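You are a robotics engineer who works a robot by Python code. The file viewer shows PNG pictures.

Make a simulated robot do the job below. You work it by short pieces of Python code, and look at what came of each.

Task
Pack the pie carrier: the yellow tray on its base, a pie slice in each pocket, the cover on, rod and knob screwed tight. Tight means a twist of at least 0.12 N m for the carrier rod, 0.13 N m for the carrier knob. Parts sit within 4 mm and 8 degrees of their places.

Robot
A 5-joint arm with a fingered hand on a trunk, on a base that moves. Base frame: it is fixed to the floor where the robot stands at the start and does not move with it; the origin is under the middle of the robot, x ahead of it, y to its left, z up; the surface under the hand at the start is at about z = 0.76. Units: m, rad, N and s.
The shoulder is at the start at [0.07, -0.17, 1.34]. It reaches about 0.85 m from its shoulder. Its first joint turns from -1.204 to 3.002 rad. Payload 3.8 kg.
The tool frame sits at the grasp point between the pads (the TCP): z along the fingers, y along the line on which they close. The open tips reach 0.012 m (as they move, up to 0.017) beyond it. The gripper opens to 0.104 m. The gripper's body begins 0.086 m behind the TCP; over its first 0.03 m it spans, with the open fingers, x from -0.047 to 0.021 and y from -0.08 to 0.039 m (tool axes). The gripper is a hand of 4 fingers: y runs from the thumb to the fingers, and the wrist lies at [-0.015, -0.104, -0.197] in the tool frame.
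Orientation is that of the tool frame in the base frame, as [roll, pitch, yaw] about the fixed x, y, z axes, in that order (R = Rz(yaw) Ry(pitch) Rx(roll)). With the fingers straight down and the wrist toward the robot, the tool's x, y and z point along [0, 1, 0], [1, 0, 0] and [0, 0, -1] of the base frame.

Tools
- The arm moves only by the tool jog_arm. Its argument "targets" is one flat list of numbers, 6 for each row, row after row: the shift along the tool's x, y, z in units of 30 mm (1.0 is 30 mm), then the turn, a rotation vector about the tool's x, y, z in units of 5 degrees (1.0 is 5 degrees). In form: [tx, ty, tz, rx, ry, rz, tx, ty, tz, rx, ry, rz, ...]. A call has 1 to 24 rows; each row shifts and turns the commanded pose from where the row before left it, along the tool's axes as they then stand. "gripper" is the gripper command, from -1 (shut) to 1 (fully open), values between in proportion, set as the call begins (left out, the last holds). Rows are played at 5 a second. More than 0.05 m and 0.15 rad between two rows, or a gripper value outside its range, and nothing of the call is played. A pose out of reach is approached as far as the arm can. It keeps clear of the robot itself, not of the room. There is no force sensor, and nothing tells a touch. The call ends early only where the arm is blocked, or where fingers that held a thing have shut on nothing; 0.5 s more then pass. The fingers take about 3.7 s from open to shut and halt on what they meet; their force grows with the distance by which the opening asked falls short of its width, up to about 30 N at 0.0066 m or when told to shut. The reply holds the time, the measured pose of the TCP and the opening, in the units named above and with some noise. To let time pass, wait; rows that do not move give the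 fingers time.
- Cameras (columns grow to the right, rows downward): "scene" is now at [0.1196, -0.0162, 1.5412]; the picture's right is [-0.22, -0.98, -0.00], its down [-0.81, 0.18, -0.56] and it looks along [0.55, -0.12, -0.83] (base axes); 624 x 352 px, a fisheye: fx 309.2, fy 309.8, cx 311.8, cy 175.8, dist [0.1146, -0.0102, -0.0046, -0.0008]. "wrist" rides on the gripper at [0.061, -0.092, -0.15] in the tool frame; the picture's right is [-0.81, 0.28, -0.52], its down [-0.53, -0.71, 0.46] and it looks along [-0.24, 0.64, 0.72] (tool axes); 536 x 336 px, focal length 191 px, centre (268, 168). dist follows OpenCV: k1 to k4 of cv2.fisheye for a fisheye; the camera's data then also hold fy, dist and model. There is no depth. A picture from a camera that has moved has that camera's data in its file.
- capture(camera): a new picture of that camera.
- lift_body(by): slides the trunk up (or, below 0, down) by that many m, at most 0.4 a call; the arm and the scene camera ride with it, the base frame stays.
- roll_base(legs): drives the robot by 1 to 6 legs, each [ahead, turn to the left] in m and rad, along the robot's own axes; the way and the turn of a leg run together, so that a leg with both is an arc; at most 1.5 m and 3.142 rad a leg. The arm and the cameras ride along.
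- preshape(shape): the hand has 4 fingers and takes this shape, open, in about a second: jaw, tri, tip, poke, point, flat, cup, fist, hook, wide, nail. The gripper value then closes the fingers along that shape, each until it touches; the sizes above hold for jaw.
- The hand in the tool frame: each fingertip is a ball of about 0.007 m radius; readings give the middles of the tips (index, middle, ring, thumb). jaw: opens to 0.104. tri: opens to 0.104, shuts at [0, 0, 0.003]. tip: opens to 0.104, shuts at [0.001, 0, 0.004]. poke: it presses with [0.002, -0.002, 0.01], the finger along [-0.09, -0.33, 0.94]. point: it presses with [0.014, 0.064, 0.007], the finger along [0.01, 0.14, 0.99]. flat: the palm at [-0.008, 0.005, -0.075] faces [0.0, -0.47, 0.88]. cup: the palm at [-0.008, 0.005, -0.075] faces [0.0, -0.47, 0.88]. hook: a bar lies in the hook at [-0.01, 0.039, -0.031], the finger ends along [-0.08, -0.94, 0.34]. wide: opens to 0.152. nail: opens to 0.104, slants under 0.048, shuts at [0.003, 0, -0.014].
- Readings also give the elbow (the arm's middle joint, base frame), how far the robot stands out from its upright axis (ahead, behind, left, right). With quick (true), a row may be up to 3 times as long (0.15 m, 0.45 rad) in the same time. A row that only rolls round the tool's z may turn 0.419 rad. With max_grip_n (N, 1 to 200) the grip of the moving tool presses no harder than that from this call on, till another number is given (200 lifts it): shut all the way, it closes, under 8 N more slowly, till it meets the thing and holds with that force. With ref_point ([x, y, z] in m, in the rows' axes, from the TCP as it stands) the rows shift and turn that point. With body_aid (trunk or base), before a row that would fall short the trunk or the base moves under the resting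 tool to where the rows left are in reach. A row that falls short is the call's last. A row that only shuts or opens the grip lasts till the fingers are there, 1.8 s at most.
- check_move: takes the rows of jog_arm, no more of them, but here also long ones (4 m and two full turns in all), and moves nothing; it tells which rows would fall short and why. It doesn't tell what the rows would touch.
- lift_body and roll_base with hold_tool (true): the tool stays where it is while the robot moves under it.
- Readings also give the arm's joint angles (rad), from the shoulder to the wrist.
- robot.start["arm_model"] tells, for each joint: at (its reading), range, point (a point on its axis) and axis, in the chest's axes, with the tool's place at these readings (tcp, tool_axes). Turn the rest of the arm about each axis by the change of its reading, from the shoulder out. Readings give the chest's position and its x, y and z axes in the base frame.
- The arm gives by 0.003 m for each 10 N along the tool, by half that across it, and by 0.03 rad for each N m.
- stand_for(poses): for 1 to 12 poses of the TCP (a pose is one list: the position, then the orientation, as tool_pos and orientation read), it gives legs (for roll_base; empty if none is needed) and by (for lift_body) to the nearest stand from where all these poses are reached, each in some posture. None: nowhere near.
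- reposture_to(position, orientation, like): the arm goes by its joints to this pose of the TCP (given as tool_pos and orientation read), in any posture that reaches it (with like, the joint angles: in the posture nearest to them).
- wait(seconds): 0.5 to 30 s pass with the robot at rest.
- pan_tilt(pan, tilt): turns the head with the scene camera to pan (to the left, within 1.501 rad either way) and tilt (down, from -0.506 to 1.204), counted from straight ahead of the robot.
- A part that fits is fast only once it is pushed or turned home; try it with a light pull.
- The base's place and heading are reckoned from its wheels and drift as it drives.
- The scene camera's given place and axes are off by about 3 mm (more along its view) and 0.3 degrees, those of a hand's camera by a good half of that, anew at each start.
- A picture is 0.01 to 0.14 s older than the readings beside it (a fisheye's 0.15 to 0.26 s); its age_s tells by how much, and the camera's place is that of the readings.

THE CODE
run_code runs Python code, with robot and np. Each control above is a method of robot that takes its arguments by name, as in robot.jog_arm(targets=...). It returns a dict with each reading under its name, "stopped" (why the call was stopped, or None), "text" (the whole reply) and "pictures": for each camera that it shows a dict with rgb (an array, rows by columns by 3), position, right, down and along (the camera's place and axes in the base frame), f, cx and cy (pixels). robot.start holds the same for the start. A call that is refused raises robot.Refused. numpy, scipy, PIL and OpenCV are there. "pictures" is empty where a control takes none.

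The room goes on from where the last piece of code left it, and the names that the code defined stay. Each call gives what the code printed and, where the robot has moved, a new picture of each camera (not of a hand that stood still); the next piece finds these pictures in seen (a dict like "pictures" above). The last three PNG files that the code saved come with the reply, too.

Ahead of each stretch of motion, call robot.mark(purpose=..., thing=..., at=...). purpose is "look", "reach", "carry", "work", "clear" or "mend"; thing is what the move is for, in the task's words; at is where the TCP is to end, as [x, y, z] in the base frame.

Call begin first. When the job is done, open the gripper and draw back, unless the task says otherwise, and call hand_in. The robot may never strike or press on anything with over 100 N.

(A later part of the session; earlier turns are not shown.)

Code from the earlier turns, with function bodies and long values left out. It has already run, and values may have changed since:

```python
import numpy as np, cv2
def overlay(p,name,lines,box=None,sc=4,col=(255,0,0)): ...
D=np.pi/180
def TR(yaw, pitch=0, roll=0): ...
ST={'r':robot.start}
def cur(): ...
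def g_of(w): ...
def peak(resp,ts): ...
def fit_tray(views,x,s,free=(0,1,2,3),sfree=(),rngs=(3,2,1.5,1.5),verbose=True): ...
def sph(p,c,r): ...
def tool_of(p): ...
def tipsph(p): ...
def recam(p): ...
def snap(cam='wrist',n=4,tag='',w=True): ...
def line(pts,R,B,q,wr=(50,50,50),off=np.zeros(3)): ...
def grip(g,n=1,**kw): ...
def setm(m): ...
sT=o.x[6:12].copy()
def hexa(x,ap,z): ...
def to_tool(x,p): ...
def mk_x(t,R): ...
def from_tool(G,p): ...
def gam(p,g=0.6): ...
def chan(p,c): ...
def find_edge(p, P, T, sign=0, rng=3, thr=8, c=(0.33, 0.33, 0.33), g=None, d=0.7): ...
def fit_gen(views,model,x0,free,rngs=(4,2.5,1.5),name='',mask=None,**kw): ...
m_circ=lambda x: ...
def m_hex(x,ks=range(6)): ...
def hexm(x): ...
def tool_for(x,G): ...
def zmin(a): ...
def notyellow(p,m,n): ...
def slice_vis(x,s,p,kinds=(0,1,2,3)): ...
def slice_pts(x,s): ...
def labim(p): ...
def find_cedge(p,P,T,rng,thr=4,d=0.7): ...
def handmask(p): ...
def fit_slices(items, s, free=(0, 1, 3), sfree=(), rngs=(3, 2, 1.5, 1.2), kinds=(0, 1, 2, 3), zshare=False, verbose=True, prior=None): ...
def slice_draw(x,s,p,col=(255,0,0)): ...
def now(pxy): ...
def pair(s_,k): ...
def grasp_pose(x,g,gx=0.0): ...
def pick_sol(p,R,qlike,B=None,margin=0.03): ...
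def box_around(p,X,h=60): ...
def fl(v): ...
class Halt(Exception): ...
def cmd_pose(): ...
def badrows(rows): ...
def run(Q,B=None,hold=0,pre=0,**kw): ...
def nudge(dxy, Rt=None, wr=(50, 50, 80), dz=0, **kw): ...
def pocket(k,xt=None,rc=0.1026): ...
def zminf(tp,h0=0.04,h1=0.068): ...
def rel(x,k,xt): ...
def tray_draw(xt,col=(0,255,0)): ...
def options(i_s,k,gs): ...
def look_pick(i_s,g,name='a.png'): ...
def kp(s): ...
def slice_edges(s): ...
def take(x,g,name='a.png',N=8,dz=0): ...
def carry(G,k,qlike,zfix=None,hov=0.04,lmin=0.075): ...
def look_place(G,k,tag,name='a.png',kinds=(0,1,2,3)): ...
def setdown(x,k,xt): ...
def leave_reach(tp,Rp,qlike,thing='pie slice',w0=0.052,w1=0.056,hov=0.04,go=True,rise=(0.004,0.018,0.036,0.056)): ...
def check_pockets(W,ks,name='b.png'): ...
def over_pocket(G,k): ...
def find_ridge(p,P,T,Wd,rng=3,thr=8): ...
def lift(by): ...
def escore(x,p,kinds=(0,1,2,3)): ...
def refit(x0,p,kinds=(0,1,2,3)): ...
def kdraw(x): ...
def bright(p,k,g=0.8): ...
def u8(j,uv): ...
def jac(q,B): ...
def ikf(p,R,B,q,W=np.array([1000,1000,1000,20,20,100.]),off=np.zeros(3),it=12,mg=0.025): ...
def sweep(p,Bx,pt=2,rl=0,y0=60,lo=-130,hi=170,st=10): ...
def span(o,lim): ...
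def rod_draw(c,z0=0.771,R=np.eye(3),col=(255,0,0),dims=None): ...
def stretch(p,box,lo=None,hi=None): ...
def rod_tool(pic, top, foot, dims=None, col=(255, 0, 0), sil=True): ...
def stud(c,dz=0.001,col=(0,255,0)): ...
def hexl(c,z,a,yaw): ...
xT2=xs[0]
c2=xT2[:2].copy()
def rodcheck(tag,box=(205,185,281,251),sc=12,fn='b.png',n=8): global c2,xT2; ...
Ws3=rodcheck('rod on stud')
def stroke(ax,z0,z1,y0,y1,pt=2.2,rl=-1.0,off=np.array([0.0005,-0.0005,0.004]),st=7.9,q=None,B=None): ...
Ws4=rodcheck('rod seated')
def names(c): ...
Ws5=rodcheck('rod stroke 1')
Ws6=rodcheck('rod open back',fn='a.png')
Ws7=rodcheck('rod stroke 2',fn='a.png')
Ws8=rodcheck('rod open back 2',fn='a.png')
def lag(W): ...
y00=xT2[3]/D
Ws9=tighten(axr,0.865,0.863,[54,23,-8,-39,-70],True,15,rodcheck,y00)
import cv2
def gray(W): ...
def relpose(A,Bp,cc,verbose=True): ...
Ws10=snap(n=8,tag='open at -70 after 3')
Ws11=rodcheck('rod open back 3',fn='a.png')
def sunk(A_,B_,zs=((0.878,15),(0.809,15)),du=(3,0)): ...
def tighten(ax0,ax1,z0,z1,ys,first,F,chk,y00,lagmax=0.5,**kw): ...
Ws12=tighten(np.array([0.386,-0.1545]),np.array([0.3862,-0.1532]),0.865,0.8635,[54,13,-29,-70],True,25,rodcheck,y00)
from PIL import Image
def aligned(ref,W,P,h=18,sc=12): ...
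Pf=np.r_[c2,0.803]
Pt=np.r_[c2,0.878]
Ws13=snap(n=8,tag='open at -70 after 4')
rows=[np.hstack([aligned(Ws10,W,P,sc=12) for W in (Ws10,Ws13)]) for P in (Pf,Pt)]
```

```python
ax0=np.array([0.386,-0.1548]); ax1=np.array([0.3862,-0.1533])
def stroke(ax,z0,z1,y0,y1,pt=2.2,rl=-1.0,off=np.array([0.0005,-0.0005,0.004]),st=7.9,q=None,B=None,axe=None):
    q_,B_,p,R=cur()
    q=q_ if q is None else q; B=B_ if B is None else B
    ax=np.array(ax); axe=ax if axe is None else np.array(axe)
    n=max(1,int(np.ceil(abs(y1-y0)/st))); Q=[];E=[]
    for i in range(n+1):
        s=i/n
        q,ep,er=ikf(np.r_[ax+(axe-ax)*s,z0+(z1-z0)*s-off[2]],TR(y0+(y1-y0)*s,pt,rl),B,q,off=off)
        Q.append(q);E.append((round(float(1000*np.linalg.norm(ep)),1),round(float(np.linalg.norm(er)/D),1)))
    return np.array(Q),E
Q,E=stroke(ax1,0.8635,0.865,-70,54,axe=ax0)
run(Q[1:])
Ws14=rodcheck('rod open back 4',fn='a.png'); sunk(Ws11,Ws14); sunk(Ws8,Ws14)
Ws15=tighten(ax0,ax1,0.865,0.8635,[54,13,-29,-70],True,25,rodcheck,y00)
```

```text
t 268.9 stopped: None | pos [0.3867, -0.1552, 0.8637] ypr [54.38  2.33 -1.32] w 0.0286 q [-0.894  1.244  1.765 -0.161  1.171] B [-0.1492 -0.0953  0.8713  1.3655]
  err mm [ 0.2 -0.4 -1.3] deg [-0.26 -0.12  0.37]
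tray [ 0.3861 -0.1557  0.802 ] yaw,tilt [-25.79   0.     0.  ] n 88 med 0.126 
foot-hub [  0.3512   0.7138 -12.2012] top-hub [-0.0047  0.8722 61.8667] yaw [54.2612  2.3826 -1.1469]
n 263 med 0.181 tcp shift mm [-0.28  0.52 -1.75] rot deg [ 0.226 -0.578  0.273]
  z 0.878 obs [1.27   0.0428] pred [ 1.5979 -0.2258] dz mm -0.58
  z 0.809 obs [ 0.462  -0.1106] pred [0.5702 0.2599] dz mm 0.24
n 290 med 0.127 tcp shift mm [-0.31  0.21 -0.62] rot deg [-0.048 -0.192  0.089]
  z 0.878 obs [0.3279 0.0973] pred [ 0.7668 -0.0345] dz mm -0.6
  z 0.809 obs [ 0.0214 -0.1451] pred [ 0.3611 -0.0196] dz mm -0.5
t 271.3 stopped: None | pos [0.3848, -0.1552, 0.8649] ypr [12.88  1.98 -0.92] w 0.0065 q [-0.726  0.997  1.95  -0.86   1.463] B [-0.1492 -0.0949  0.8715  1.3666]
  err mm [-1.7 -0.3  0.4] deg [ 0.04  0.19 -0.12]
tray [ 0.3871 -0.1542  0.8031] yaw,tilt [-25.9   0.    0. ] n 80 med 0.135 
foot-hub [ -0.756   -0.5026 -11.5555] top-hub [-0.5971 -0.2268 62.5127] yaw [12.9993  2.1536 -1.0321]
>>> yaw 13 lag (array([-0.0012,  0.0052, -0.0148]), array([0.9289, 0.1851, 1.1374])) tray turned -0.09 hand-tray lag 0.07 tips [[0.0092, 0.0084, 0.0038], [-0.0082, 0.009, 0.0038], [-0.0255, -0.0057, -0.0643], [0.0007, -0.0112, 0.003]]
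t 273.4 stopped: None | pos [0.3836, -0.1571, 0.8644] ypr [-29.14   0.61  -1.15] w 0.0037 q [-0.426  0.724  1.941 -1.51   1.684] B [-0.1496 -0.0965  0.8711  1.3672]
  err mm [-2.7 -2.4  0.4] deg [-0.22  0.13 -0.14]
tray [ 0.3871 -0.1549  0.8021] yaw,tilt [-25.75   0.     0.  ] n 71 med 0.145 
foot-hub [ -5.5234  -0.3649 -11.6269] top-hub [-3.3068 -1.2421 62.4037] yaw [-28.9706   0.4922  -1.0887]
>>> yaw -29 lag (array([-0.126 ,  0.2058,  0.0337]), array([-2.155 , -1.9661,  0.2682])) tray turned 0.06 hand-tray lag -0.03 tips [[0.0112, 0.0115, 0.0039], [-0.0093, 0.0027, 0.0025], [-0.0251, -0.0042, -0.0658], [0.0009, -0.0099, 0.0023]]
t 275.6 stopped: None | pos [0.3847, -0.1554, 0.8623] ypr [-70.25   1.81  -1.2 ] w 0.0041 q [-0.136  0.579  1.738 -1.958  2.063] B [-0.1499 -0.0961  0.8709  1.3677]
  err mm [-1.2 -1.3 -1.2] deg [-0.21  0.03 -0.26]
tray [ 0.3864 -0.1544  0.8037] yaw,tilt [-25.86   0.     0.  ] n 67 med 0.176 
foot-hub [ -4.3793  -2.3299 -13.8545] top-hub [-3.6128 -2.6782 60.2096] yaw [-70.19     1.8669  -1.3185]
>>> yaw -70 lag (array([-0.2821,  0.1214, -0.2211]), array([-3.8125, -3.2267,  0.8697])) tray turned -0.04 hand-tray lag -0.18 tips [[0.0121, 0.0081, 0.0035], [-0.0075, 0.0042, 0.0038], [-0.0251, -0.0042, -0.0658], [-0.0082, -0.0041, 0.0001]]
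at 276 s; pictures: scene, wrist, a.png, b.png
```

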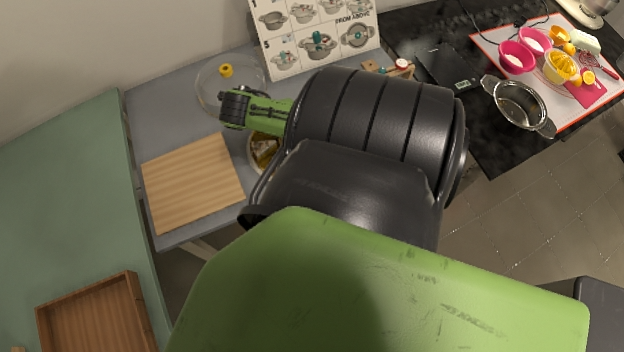

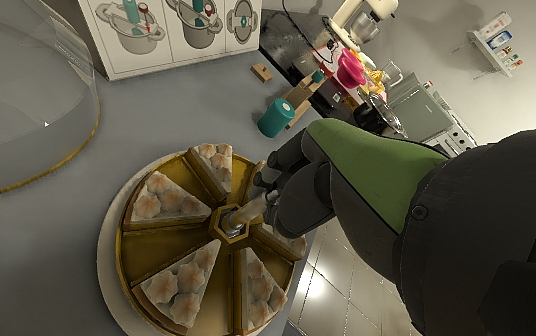

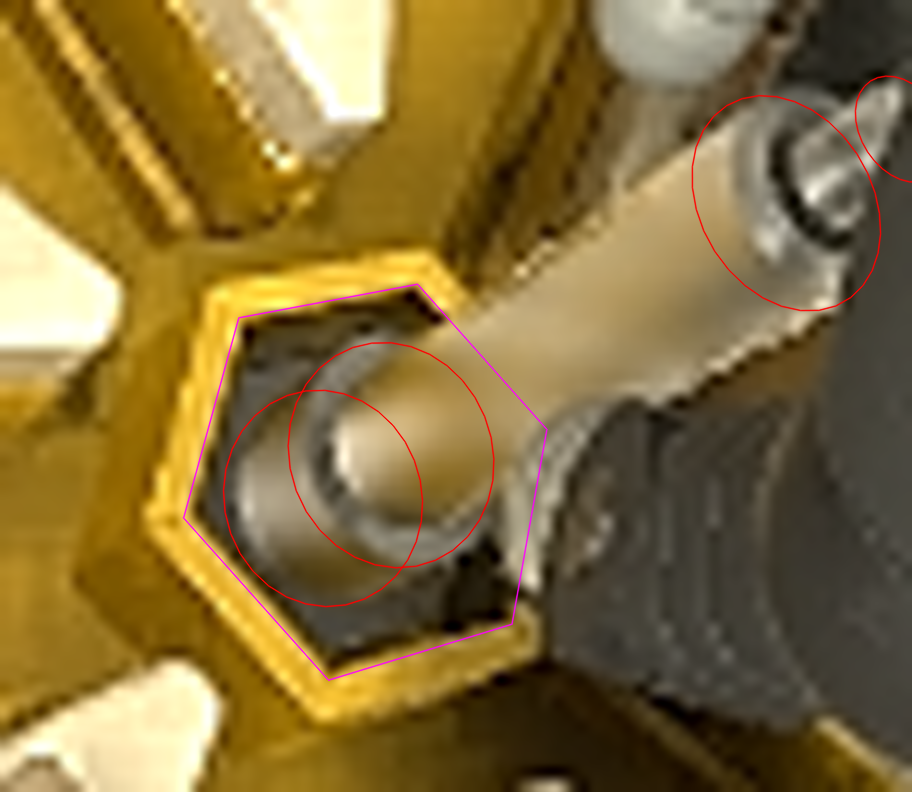

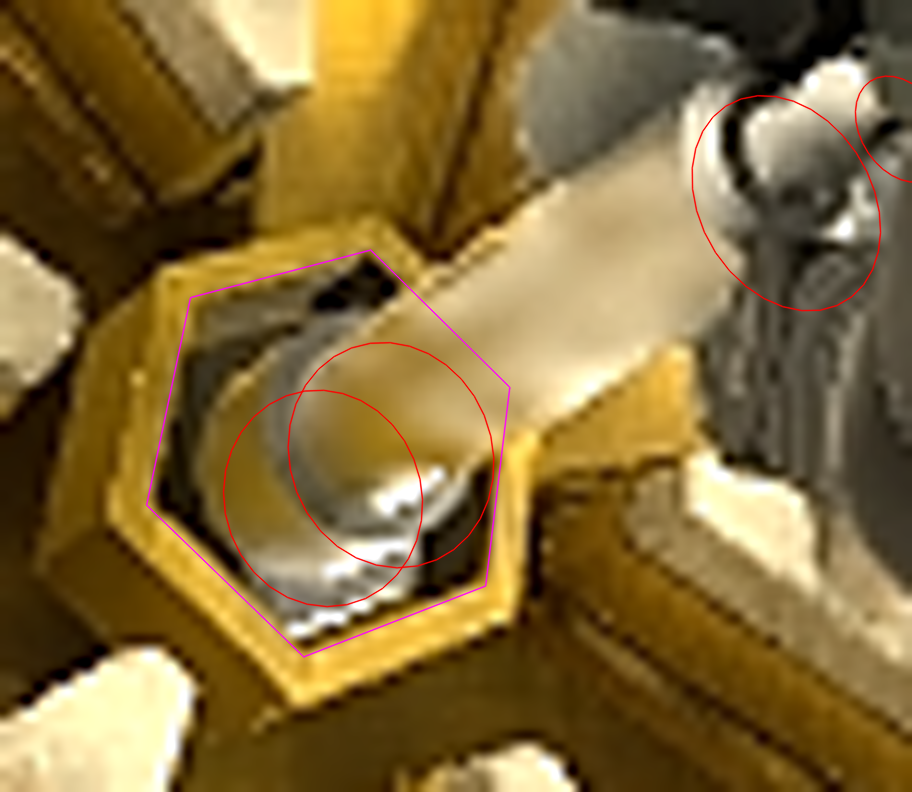

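```python
relpose(Ws13,Ws15,c2)
grip(g_of(0.027),1)
Ws16=snap(n=8,tag='open at -70 after 5')
relpose(Ws15,Ws16,c2)
sunk(Ws13,Ws16)
for W in (Ws9,Ws10,Ws12,Ws13,Ws15,Ws16): print(W['tag'],W['r']['joint angles'],W['r']['chest position'],W['r']['chest axes'][2],W['r']['robot x, y, heading'])
print(cmd_pose()[0],tool_of(Ws16)[0])
```

```text
n 374 med 0.145 tcp shift mm [-2.84 -3.38 -0.74] rot deg [-0.13   0.304 -0.432]
t 277.3 stopped: None | pos [0.3855, -0.1538, 0.8626] ypr [-69.92   1.7   -0.97] w 0.0275 q [-0.138  0.581  1.737 -1.953  2.063] B [-0.1499 -0.0952  0.8716  1.3672]
  tips [[0.009, 0.0216, 0.0042], [-0.0089, 0.0206, 0.0043], [-0.0252, -0.0067, -0.0548], [0.0, -0.0221, 0.0031]]
n 378 med 0.14 tcp shift mm [3.18 3.72 0.56] rot deg [ 0.308 -0.313  0.278]
n 380 med 0.072 tcp shift mm [ 0.29  0.29 -0.31] rot deg [ 0.166 -0.033 -0.154]
  z 0.878 obs [0.4827 0.1124] pred [ 0.5402 -0.0496] dz mm -0.18
  z 0.809 obs [0.3904 0.2251] pred [ 0.5468 -0.1252] dz mm -0.71
turn -70 [-0.136, 0.583, 0.0, 1.744, 0.0, -1.963, 2.058] [-0.1496, -0.0943, 1.3648] [0.0004, 0.0006, 1.0] [-0.1486, -0.0935, 0.87]
open at -70 after 3 [-0.14, 0.586, 0.0, 1.745, 0.0, -1.962, 2.058] [-0.1496, -0.094, 1.3647] [0.0002, -0.0001, 1.0] [-0.1486, -0.0935, 0.87]
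turn -70 [-0.136, 0.583, 0.0, 1.745, 0.0, -1.963, 2.059] [-0.1497, -0.095, 1.3655] [0.0001, 0.0001, 1.0] [-0.1486, -0.0935, 0.87]
open at -70 after 4 [-0.136, 0.583, 0.0, 1.745, 0.0, -1.962, 2.059] [-0.1495, -0.0953, 1.3655] [0.0002, -0.0001, 1.0] [-0.1486, -0.0935, 0.87]
turn -70 [-0.138, 0.579, 0.0, 1.738, 0.0, -1.96, 2.063] [-0.151, -0.0971, 1.3661] [-0.0007, -0.0012, 1.0] [-0.1486, -0.0936, 0.87]
open at -70 after 5 [-0.134, 0.581, 0.0, 1.737, 0.0, -1.955, 2.063] [-0.1499, -0.0952, 1.3672] [0.0002, -0.0001, 1.0] [-0.1486, -0.0935, 0.87]
[ 0.386  -0.1539  0.8637] [ 0.3859 -0.1536  0.8638]
at 278 s; pictures: scene, wrist
```

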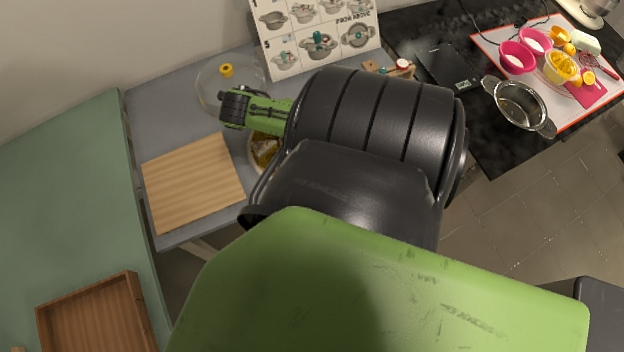

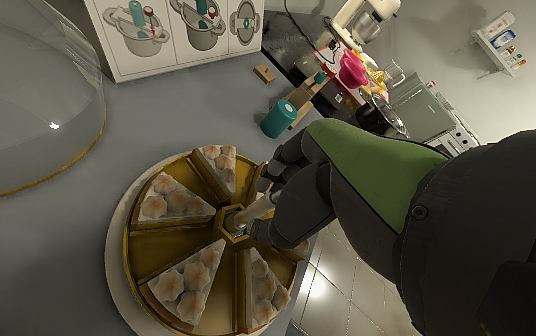

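```python
Q,E=stroke(ax1,0.8635,0.865,-70,54,axe=ax0)
run(Q[1:])
Ws17=rodcheck('rod open back 5',fn='a.png'); sunk(Ws14,Ws17); sunk(Ws8,Ws17)
def tipang(W):
    p,R=tool_of(W); c=(R.T@(np.r_[xT2[:2],p[2]-0.004]-p))[:2]
    T=np.array(W['r']['fingertips'])[[0,1,3],:2]-c
    a=np.degrees(np.arctan2(T[:,1],T[:,0]))
    print('   rod in tool',np.round(c*1000,1),'angles',np.round(a),'dist',np.round(np.linalg.norm(T,axis=1)*1000,1),'tips',np.round((T+c)*1000,1).tolist())
    return a
def tighten2(ys,F,first=True,z0=0.865,z1=0.8635,lim=18):
    out=[]
    for i in range(len(ys)-1):
        sa=(54-ys[i])/124; sb=(54-ys[i+1])/124
        Q,E=stroke(ax0+(ax1-ax0)*sa,z0+(z1-z0)*sa,z0+(z1-z0)*sb,ys[i],ys[i+1],axe=ax0+(ax1-ax0)*sb)
        if i==0 and first: run(Q[1:],pre=1,gripper=-1,max_grip_n=F)
        else: run(Q[1:])
        W=rodcheck('turn %d'%ys[i+1]); out.append(W); l=lag(W)
        print('>>> yaw',ys[i+1],'lag',l,'tray turned',round(xT2[3]/D-y00,2))
        a=tipang(W); da=(a-np.array([48,132,-90])+180)%360-180
        if abs(xT2[3]/D-y00)>2 or np.abs(da).max()>lim: break
    return out
O6=tighten2([54,23,-8,-39,-70],12)
```

```text
t 281.6 stopped: None | pos [0.3875, -0.1543, 0.8637] ypr [54.16  2.96 -1.2 ] w 0.0274 q [-0.885  1.23   1.758 -0.154  1.159] B [-0.1494 -0.0954  0.8713  1.3652]
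  err mm [ 1.   0.5 -1.4] deg [-0.02  0.01  0.16]
tray [ 0.3864 -0.1556  0.8021] yaw,tilt [-25.81   0.     0.  ] n 91 med 0.136 
foot-hub [  1.5433   1.4663 -12.7238] top-hub [ 0.6332  1.1133 61.3387] yaw [54.1067  2.9553 -1.2622]
n 243 med 0.128 tcp shift mm [ 1.    0.23 -1.  ] rot deg [ 0.464 -0.265 -0.029]
  z 0.878 obs [-0.1489  0.0017] pred [-0.1393 -0.2085] dz mm -0.16
  z 0.809 obs [-0.4867  0.5989] pred [-0.4656  0.4934] dz mm -0.16
n 287 med 0.176 tcp shift mm [ 0.51  0.45 -1.54] rot deg [ 0.365 -0.59   0.024]
  z 0.878 obs [0.1468 0.1244] pred [ 0.7712 -0.1899] dz mm -0.94
  z 0.809 obs [-0.5447  0.4784] pred [-0.0999  0.4641] dz mm -0.86
t 283.6 stopped: None | pos [0.3862, -0.1544, 0.8646] ypr [22.97  1.75 -1.38] w 0.0072 q [-0.787  1.08   1.922 -0.698  1.419] B [-0.1498 -0.0956  0.8713  1.3653]
  err mm [-0.4  0.3 -0. ] deg [-0.35 -0.04 -0.04]
tray [ 0.3868 -0.1543  0.8022] yaw,tilt [-25.82   0.     0.  ] n 88 med 0.132 
foot-hub [ -1.048   -0.5035 -11.6054] top-hub [-0.7449  0.2819 62.4588] yaw [23.1448  1.8669 -1.3185]
>>> yaw 23 lag (array([-0.2579, -0.1253,  0.1423]), array([-0.0385,  0.0108,  0.4499])) tray turned -0.01
   rod in tool [0.  0.1] angles [ 46. 135. -90.] dist [12.  12.7 13.7] tips [[8.4, 8.7], [-8.9, 9.1], [0.1, -13.6]]
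t 285.4 stopped: None | pos [0.3866, -0.1543, 0.8649] ypr [-7.92  1.81 -0.92] w 0.0064 q [-0.581  0.848  1.976 -1.204  1.557] B [-0.1494 -0.0951  0.8713  1.3652]
  err mm [0.2 0.2 0.6] deg [0.06 0.02 0.08]
tray [ 0.3865 -0.1538  0.8033] yaw,tilt [-25.82   0.     0.  ] n 86 med 0.1 
foot-hub [ -0.6865  -0.0837 -12.6976] top-hub [-0.0934 -0.0796 61.369 ] yaw [-7.808   1.8672 -0.9172]
>>> yaw -8 lag (array([ 0.0711, -0.0433,  0.181 ]), array([-0.2696,  0.2022,  0.4493])) tray turned -0.01
   rod in tool [ 0.7 -0.3] angles [ 49. 135. -92.] dist [11.9 13.4 13.3] tips [[8.4, 8.7], [-8.9, 9.1], [0.1, -13.6]]
t 287.0 stopped: None | pos [0.3863, -0.1544, 0.8645] ypr [-38.83   0.32  -0.8 ] w 0.0074 q [-0.354  0.686  1.915 -1.632  1.768] B [-0.1489 -0.0955  0.8712  1.3652]
  err mm [ 0.  -0.1  0.6] deg [ 0.17 -0.01  0.17]
tray [ 0.3869 -0.154   0.8021] yaw,tilt [-25.73   0.     0.  ] n 56 med 0.116 
foot-hub [ -2.581    1.8467 -11.7732] top-hub [-0.6065  0.1753 62.2506] yaw [-38.8304   0.3204  -0.8022]
>>> yaw -39 lag (array([ 0.1595, -0.0005,  0.1759]), array([ 0.054 , -0.3762,  0.8516])) tray turned 0.08
   rod in tool [0.8 0.3] angles [ 48. 138. -97.] dist [11.4 13.1 13.8] tips [[8.4, 8.7], [-8.9, 9.1], [-0.8, -13.4]]
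t 288.6 stopped: None | pos [0.3846, -0.1546, 0.8637] ypr [-69.96   1.92  -1.26] w 0.0074 q [-0.133  0.581  1.744 -1.969  2.059] B [-0.149  -0.0958  0.8711  1.3652]
  err mm [-1.3 -0.8  0.2] deg [-0.15  0.15  0.03]
tray [ 0.3861 -0.1554  0.8006] yaw,tilt [-25.77   0.     0.  ] n 72 med 0.176 
foot-hub [ -1.7532   1.5815 -11.0861] top-hub [-1.0797  1.2819 62.9792] yaw [-69.8468   1.9243  -1.2612]
>>> yaw -70 lag (array([-0.1476,  0.1398,  0.1334]), array([-0.6281,  0.0315, -0.3922])) tray turned 0.05
   rod in tool [1.2 1.1] angles [ 44. 142. -91.] dist [11.6 12.8 14.8] tips [[9.5, 9.2], [-8.9, 9.1], [1.0, -13.7]]
at 289 s; pictures: scene, wrist, a.png, b.png
```

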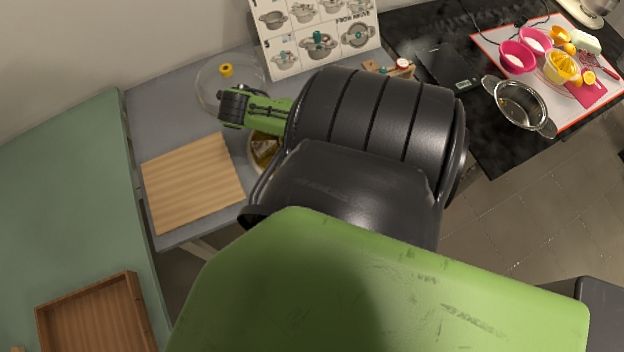

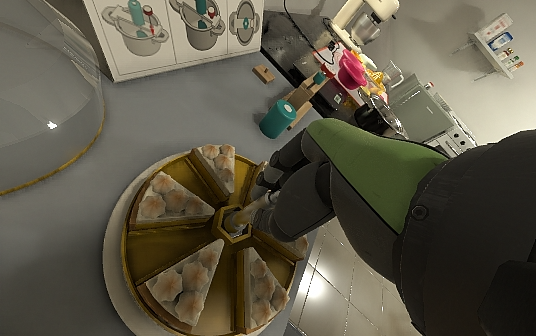

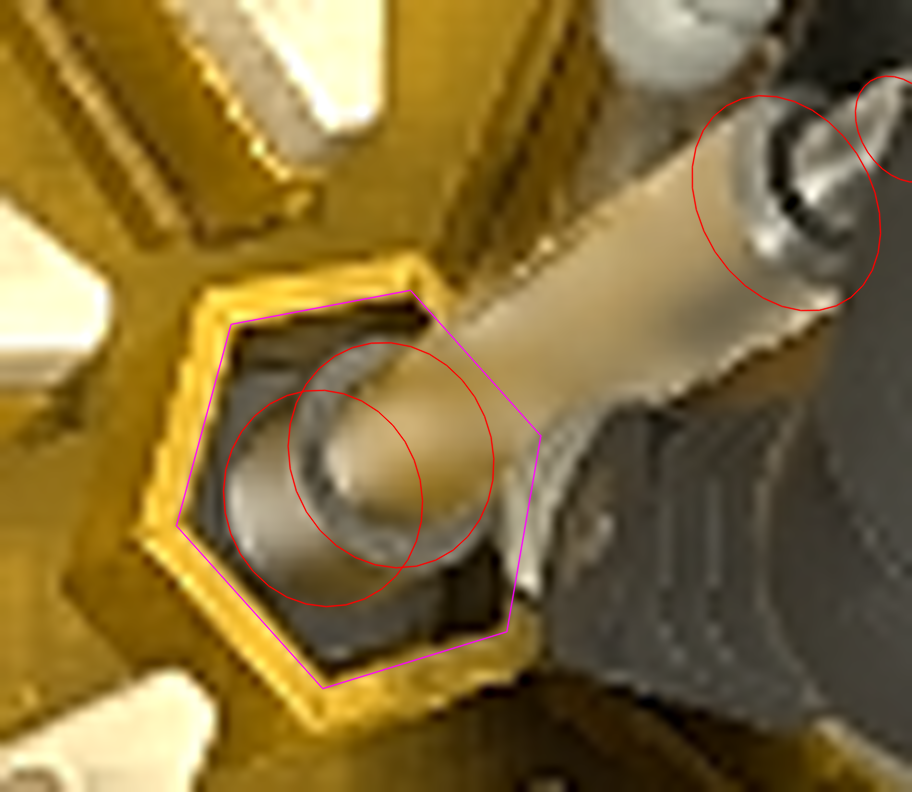

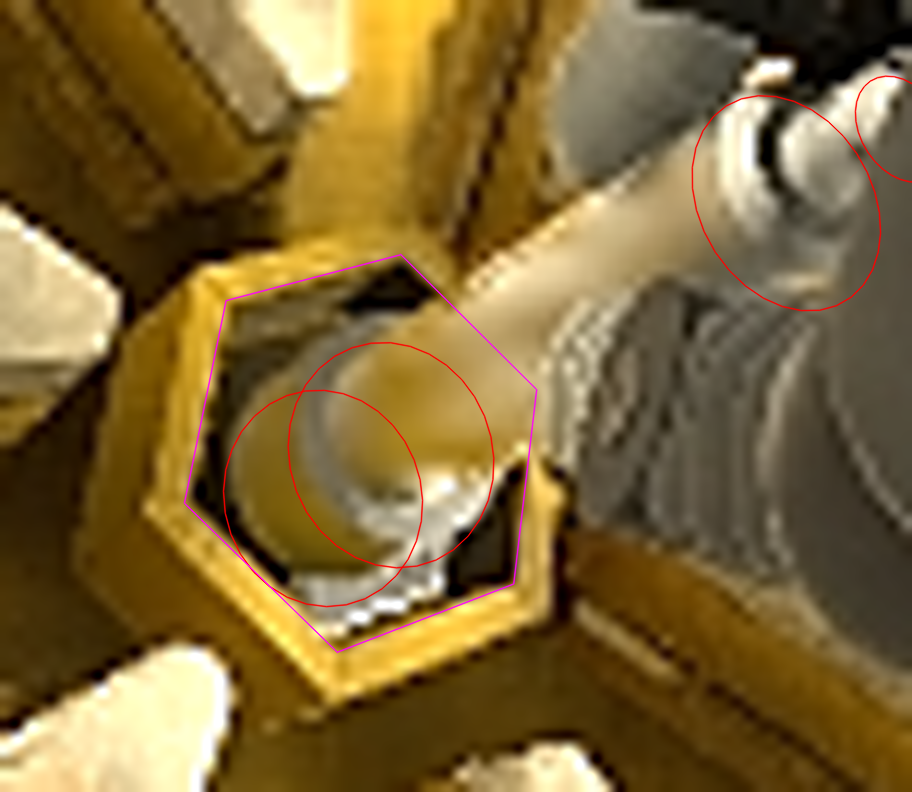

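```python
grip(g_of(0.025),1)
Ws18=snap(n=8,tag='open at -70 after 6')
relpose(O6[-1],Ws18,c2)
sunk(Ws16,Ws18); sunk(Ws13,Ws18); sunk(Ws10,Ws18)
rows=[np.hstack([aligned(Ws13,W,P,sc=10) for W in (Ws10,Ws13,Ws16,Ws18)]) for P in (Pf,Pt)]
Image.fromarray(np.vstack(rows)).save('a.png')
```

```text
t 290.4 stopped: None | pos [0.3846, -0.1543, 0.8641] ypr [-69.91   1.81  -1.26] w 0.0258 q [-0.134  0.583  1.744 -1.967  2.058] B [-0.1497 -0.0955  0.8713  1.3652]
  tips [[0.009, 0.0187, 0.0039], [-0.0092, 0.02, 0.0041], [-0.0251, -0.0067, -0.0557], [-0.0013, -0.0205, 0.0035]]
n 382 med 0.069 tcp shift mm [-0.1   0.18  0.54] rot deg [-0.029 -0.06   0.025]
n 383 med 0.083 tcp shift mm [-0.7  -0.4   1.03] rot deg [-0.318  0.211  0.049]
  z 0.878 obs [-1.4408  0.2938] pred [-1.2985  0.0732] dz mm -0.32
  z 0.809 obs [-0.4882 -0.4337] pred [-1.2925  0.0674] dz mm 2.11
n 380 med 0.088 tcp shift mm [-0.37 -0.11  0.74] rot deg [-0.147  0.182 -0.106]
  z 0.878 obs [-1.0102  0.3477] pred [-0.7431  0.0669] dz mm -0.51
  z 0.809 obs [ 0.1862 -0.4445] pred [-0.731  -0.0324] dz mm 2.21
n 382 med 0.106 tcp shift mm [-0.09  2.21  1.12] rot deg [ 0.144  0.099 -0.236]
  z 0.878 obs [ 0.0094 -0.8179] pred [ 0.4855 -1.0486] dz mm -0.71
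  z 0.809 obs [ 0.2847 -1.9272] pred [ 0.7641 -1.2201] dz mm -0.07
at 291 s; pictures: scene, wrist, a.png
```

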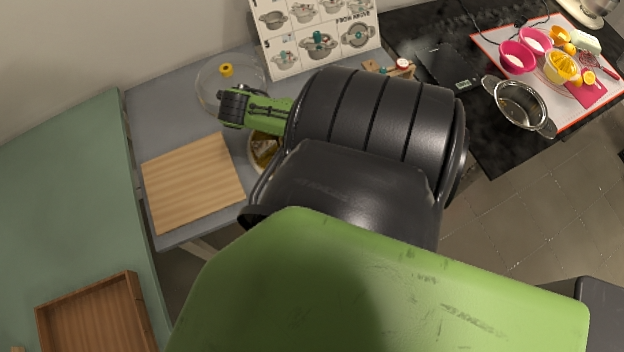

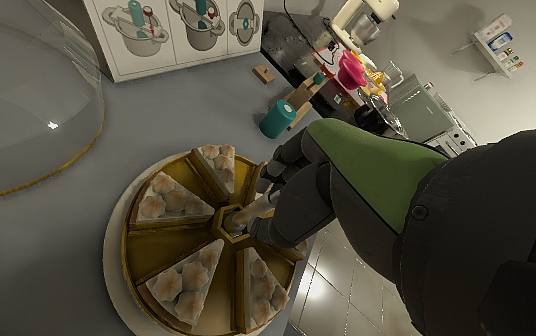

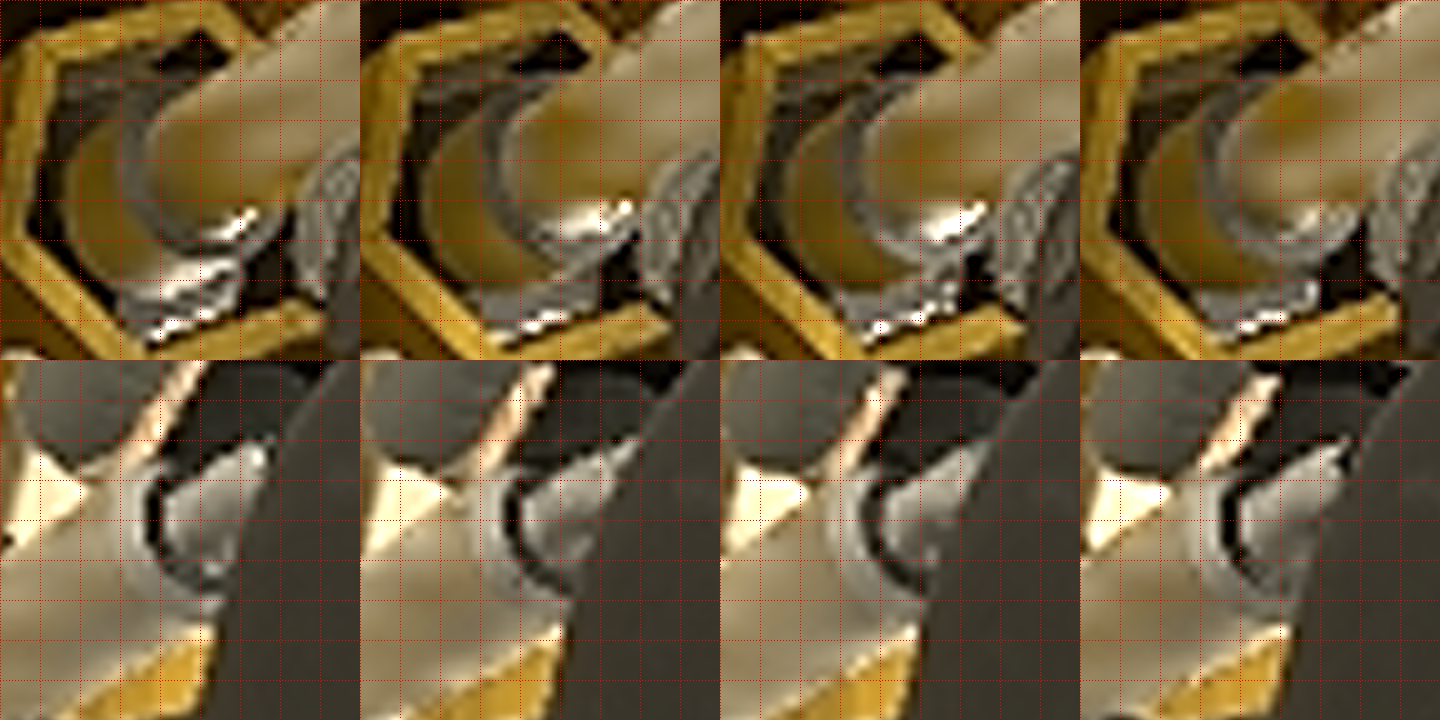

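```python
OPEN=[Ws10,Ws13,Ws16,Ws18]; BACK=[Ws6,Ws8,Ws11,Ws14,Ws17]
def rod_cycle(F=14,ys=(54,-8,-70)):
    Q,E=stroke(ax1,0.8635,0.865,-70,54,axe=ax0)
    run(Q[1:])
    W=rodcheck('rod open back',fn='a.png'); sunk(BACK[-1],W,zs=((0.878,15),)); BACK.append(W)
    O=tighten2(list(ys),F,lim=15)
    a=tipang(O[-1]); da=(a-np.array([48,135,-92])+180)%360-180
    if len(O)<len(ys)-1 or np.abs(da).max()>15: return O,False
    grip(g_of(0.025),1)
    W=snap(n=8,tag='open at -70'); relpose(O[-1],W,c2); sunk(OPEN[-1],W,zs=((0.878,15),)); sunk(OPEN[1],W,zs=((0.878,15),)); OPEN.append(W)
    return O,True
O7,ok=rod_cycle(); print(ok)
```

```text
t 294.7 stopped: None | pos [0.3856, -0.1549, 0.8634] ypr [53.97  2.21 -1.15] w 0.0257 q [-0.897  1.246  1.765 -0.162  1.18 ] B [-0.1497 -0.0955  0.8713  1.3652]
  err mm [-0.9 -0.1 -1.6] deg [-0.24  0.07 -0.03]
tray [ 0.3858 -0.155   0.8017] yaw,tilt [-25.84   0.     0.  ] n 88 med 0.131 
foot-hub [ -0.0003   0.2535 -12.4213] top-hub [-0.252   0.4298 61.647 ] yaw [54.0285  2.3254 -1.0895]
n 280 med 0.176 tcp shift mm [-1.19 -0.79  0.93] rot deg [-0.397  0.534 -0.075]
  z 0.878 obs [-0.0137 -0.4586] pred [ 0.123  -0.4439] dz mm -0.14
t 297.4 stopped: None | pos [0.3861, -0.1559, 0.8645] ypr [-8.03  1.81 -1.03] w 0.0083 q [-0.578  0.846  1.974 -1.206  1.555] B [-0.1496 -0.0954  0.8712  1.3656]
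  err mm [-0.3 -1.4  0.2] deg [-0.05  0.05 -0.04]
tray [ 0.3858 -0.155   0.8029] yaw,tilt [-25.85   0.     0.  ] n 85 med 0.14 
foot-hub [ -0.4011  -0.4171 -12.4379] top-hub [ 0.2859 -0.2777 61.6277] yaw [-7.9199  1.8098 -1.0318]
>>> yaw -8 lag (array([-0.0426,  0.0399,  0.0801]), array([-0.9384, -0.4025,  0.4362])) tray turned -0.03
   rod in tool [ 0.8 -0.7] angles [ 48. 136. -98.] dist [12.2 12.4 12.6] tips [[8.9, 8.4], [-8.1, 7.9], [-1.0, -13.2]]
t 300.0 stopped: None | pos [0.3852, -0.1537, 0.8635] ypr [-69.9    1.98  -1.26] w 0.008 q [-0.134  0.581  1.744 -1.965  2.058] B [-0.149  -0.0956  0.8712  1.3649]
  err mm [-0.7  0.1 -0. ] deg [-0.22  0.13  0.09]
tray [ 0.3869 -0.1543  0.8012] yaw,tilt [-26.01   0.     0.  ] n 73 med 0.167 
foot-hub [ -1.787    1.2171 -11.7996] top-hub [-1.2095  0.9593 62.2667] yaw [-70.0767   1.9816  -1.2039]
>>> yaw -70 lag (array([-0.1847,  0.0752, -0.0769]), array([-0.4183, -0.4028, -0.2237])) tray turned -0.2
   rod in tool [1.4 0.9] angles [ 45. 142. -99.] dist [11.6 13.6 12.6] tips [[9.6, 9.1], [-9.4, 9.2], [-0.6, -11.6]]
   rod in tool [1.4 0.9] angles [ 45. 142. -99.] dist [11.6 13.6 12.6] tips [[9.6, 9.1], [-9.4, 9.2], [-0.6, -11.6]]
t 302.0 stopped: None | pos [0.3853, -0.1536, 0.8632] ypr [-70.08   1.98  -1.2 ] w 0.0244 q [-0.134  0.581  1.74  -1.963  2.059] B [-0.1492 -0.0953  0.8713  1.3649]
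  tips [[0.01, 0.0205, 0.0038], [-0.0087, 0.0201, 0.0047], [-0.025, -0.0069, -0.055], [-0.0006, -0.0202, 0.0025]]
n 379 med 0.062 tcp shift mm [ 0.05  0.22 -0.22] rot deg [0.027 0.019 0.013]
n 383 med 0.07 tcp shift mm [ 0.05  0.05 -0.55] rot deg [ 0.08   0.001 -0.034]
  z 0.878 obs [ 0.1876 -0.235 ] pred [ 0.3954 -0.1941] dz mm -0.21
n 380 med 0.076 tcp shift mm [-0.34 -0.03  0.22] rot deg [-0.067  0.177 -0.145]
  z 0.878 obs [-0.8211  0.1257] pred [-0.3644 -0.1525] dz mm -0.72
True
at 302 s; pictures: scene, wrist, a.png, b.png
```

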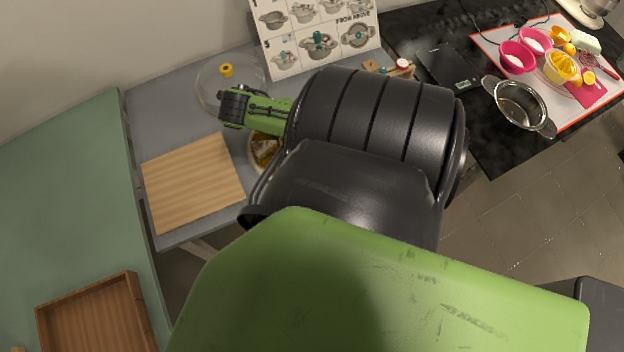

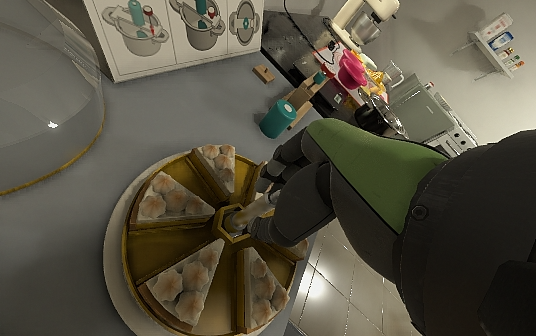

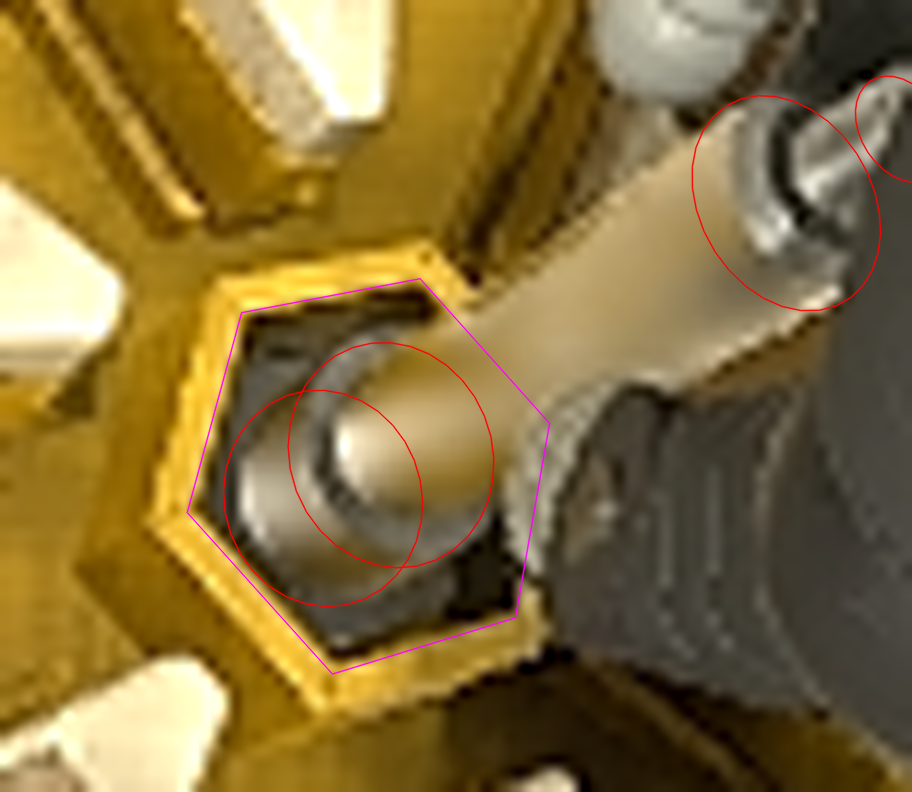

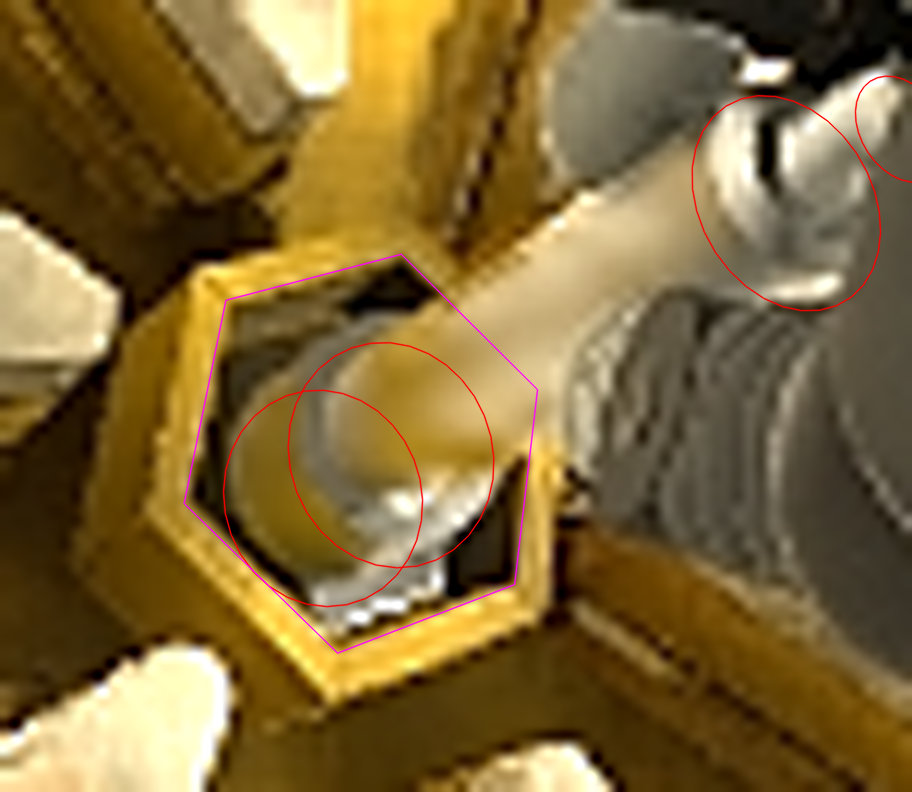

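```python
O8,ok=rod_cycle(); print(ok)
```

```text
t 306.1 stopped: None | pos [0.3854, -0.1568, 0.8641] ypr [53.68  2.27 -0.92] w 0.0244 q [-0.895  1.246  1.763 -0.159  1.183] B [-0.1492 -0.0954  0.8713  1.3649]
  err mm [-1.1 -2.  -0.9] deg [ 0.07  0.07 -0.32]
tray [ 0.3849 -0.1538  0.8018] yaw,tilt [-25.86   0.     0.  ] n 94 med 0.104 
foot-hub [  0.4685   0.41   -11.1216] top-hub [ 0.4402  0.5155 62.9473] yaw [53.906   2.2682 -0.9175]
n 285 med 0.172 tcp shift mm [0.67 0.24 1.3 ] rot deg [-0.048  0.023 -0.089]
  z 0.878 obs [-1.4844  0.7839] pred [-1.3267  0.839 ] dz mm -0.14
t 309.0 stopped: None | pos [0.3851, -0.1532, 0.8647] ypr [-8.21  1.81 -0.8 ] w 0.0071 q [-0.578  0.845  1.977 -1.21   1.559] B [-0.1505 -0.0949  0.8713  1.3636]
  err mm [-1.3  1.3  0.4] deg [ 0.18  0.01 -0.21]
tray [ 0.3861 -0.1535  0.8027] yaw,tilt [-25.85   0.     0.  ] n 88 med 0.125 
foot-hub [ -1.8335   0.8525 -12.1069] top-hub [-1.1884  0.6953 61.959 ] yaw [-8.2136  1.8099 -0.8025]
>>> yaw -8 lag (array([ 0.1761,  0.0182, -0.2018]), array([-1.7162,  1.3934,  0.4093])) tray turned -0.03
   rod in tool [0.  0.8] angles [ 43. 135. -94.] dist [12.3 12.5 13.5] tips [[9.0, 9.3], [-8.8, 9.7], [-1.0, -12.6]]
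t 311.5 stopped: None | pos [0.3852, -0.153, 0.865] ypr [-70.26   1.92  -0.92] w 0.007 q [-0.136  0.583  1.747 -1.967  2.066] B [-0.1474 -0.095   0.8713  1.3649]
  err mm [-0.7  0.8  1.5] deg [ 0.11 -0.08 -0.26]
tray [ 0.3865 -0.1544  0.8032] yaw,tilt [-25.89   0.     0.  ] n 71 med 0.15 
foot-hub [ -1.3878   2.1235 -12.2865] top-hub [-0.9953  1.7193 61.7803] yaw [-70.2556   1.9244  -1.0319]
>>> yaw -70 lag (array([ 0.0742,  0.0064, -0.2641]), array([-0.4766,  1.2464,  1.6302])) tray turned -0.08
   rod in tool [0.9 1.5] angles [ 47. 143. -93.] dist [11.2 12.8 12.5] tips [[8.6, 9.7], [-9.3, 9.2], [0.3, -11.0]]
   rod in tool [0.9 1.5] angles [ 47. 143. -93.] dist [11.2 12.8 12.5] tips [[8.6, 9.7], [-9.3, 9.2], [0.3, -11.0]]
t 313.9 stopped: None | pos [0.3848, -0.1542, 0.8644] ypr [-69.97   1.81  -0.97] w 0.0241 q [-0.136  0.583  1.747 -1.963  2.063] B [-0.1498 -0.0955  0.8713  1.3641]
  tips [[0.009, 0.0204, 0.0045], [-0.0089, 0.0196, 0.0041], [-0.0245, -0.0074, -0.056], [-0.0005, -0.0201, 0.0029]]
n 380 med 0.084 tcp shift mm [-0.05 -0.99 -0.19] rot deg [-0.038 -0.016  0.171]
n 382 med 0.074 tcp shift mm [ 0.01 -0.29 -0.15] rot deg [ 0.028 -0.252 -0.019]
  z 0.878 obs [-0.1559  0.1757] pred [-0.1134  0.0841] dz mm -0.11
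n 380 med 0.073 tcp shift mm [-0.32 -0.35  0.04] rot deg [-0.036 -0.072 -0.164]
  z 0.878 obs [-1.0169  0.3541] pred [-0.4688 -0.0443] dz mm -0.91
True
at 314 s; pictures: scene, wrist, a.png, b.png
```

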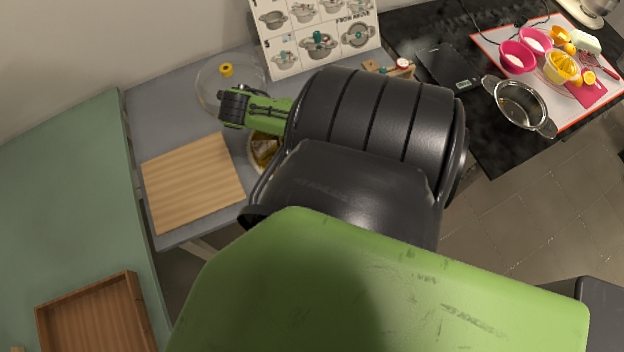

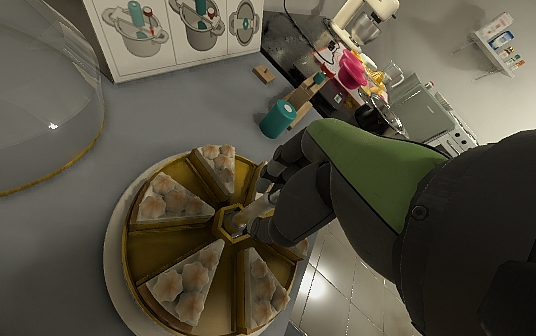

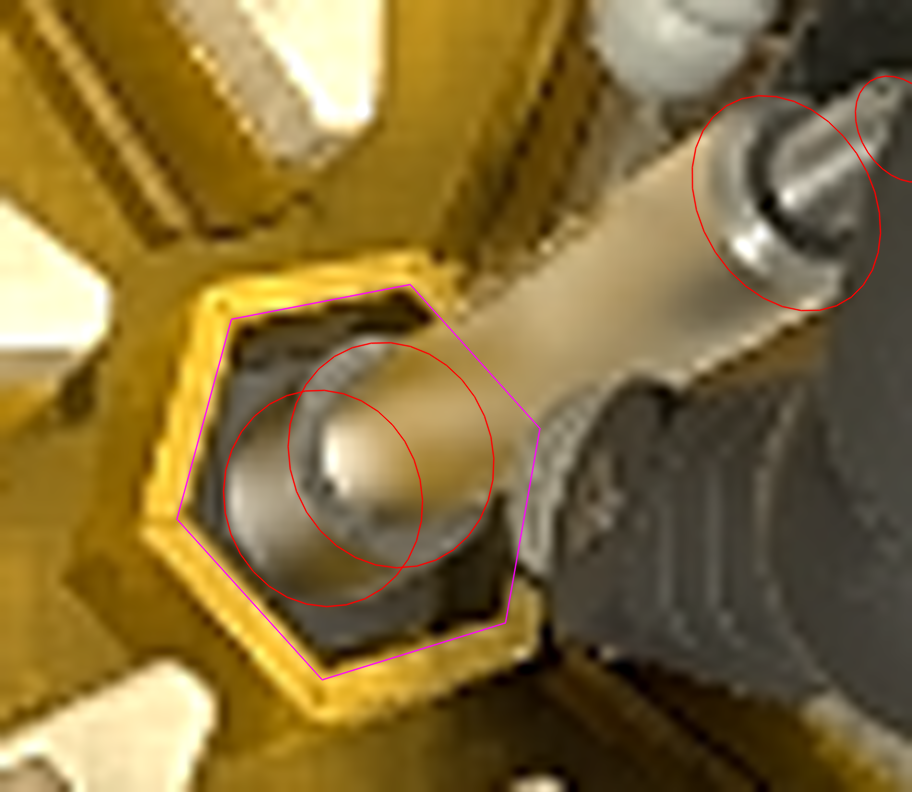

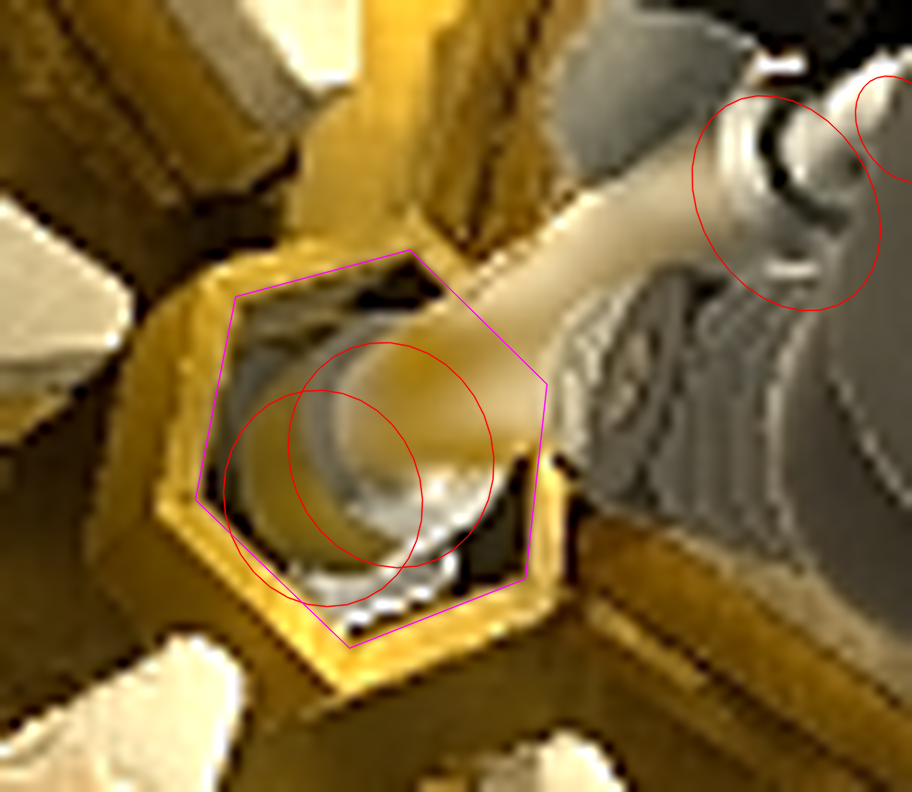

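```python
from scipy.ndimage import map_coordinates, gaussian_filter
def series(S,ref,zs=0.8765):
    out=[]
    C=np.array(ref['position']); dirc=(C[:2]-c2); a0=np.arctan2(dirc[1],dirc[0])
    # sample points on the shoulder, camera side
    pts=np.array([[c2r[0]+r*np.cos(a0+t),c2r[1]+r*np.sin(a0+t),zs] for r in np.arange(0.002,0.0075,0.0004) for t in np.radians(np.arange(-60,61,6))])
    T=None
    res=[]
    for W in [ref]+list(S):
        f1,f0,a8,b8=relpose(ref,W,c2,False); g=gaussian_filter(gray(W),0.5)
        def samp(dz):
            u=f1(pts+[0,0,dz]); v=map_coordinates(g,[u[:,1],u[:,0]],order=3); v=v-v.mean(); return v/np.linalg.norm(v)
        if T is None: T=samp(0); U=f1(pts); continue
        zz=np.arange(-0.004,0.004,0.00003); sc=[samp(z)@T for z in zz]; k=int(np.argmax(sc))
        res.append((round(zz[k]*1000,2),round(sc[k],3)))
    return [tuple(map(float,r)) for r in res],pts
c2r=fit_tray([OPEN[1]],xT2,sT,free=(0,1,2,3))[0][:2]
r1,pts=series(OPEN,OPEN[1],0.8785); print(r1)
overlay(stretch(OPEN[1],(245,180,290,220)),'a.png',[(pts[:21],(255,0,0)),(pts[-21:],(255,0,0))],(245,180,290,220),16)
c2r=fit_tray([BACK[3]],xT2,sT,free=(0,1,2,3))[0][:2]
r2,pts=series([Ws3,Ws4]+BACK,BACK[3],0.8785); print(r2)
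overlay(stretch(BACK[3],(245,180,290,220)),'b.png',[(pts[:21],(255,0,0)),(pts[-21:],(255,0,0))],(245,180,290,220),16)
```

```text
tray [ 0.3867 -0.1547  0.8008] yaw,tilt [-25.94   0.     0.  ] n 76 med 0.236 
[(0.26, 0.975), (-0.01, 1.0), (-0.22, 0.961), (-0.61, 0.962), (-0.91, 0.985), (-1.18, 0.97)]
tray [ 0.3861 -0.1557  0.802 ] yaw,tilt [-25.79   0.     0.  ] n 89 med 0.132 
[(0.83, 0.842), (1.04, 0.889), (1.01, 0.967), (0.62, 0.965), (0.35, 0.869), (-0.01, 1.0), (-0.13, 0.885), (-0.4, 0.924), (-0.97, 0.928)]
at 314 s; pictures: a.png, b.png
```

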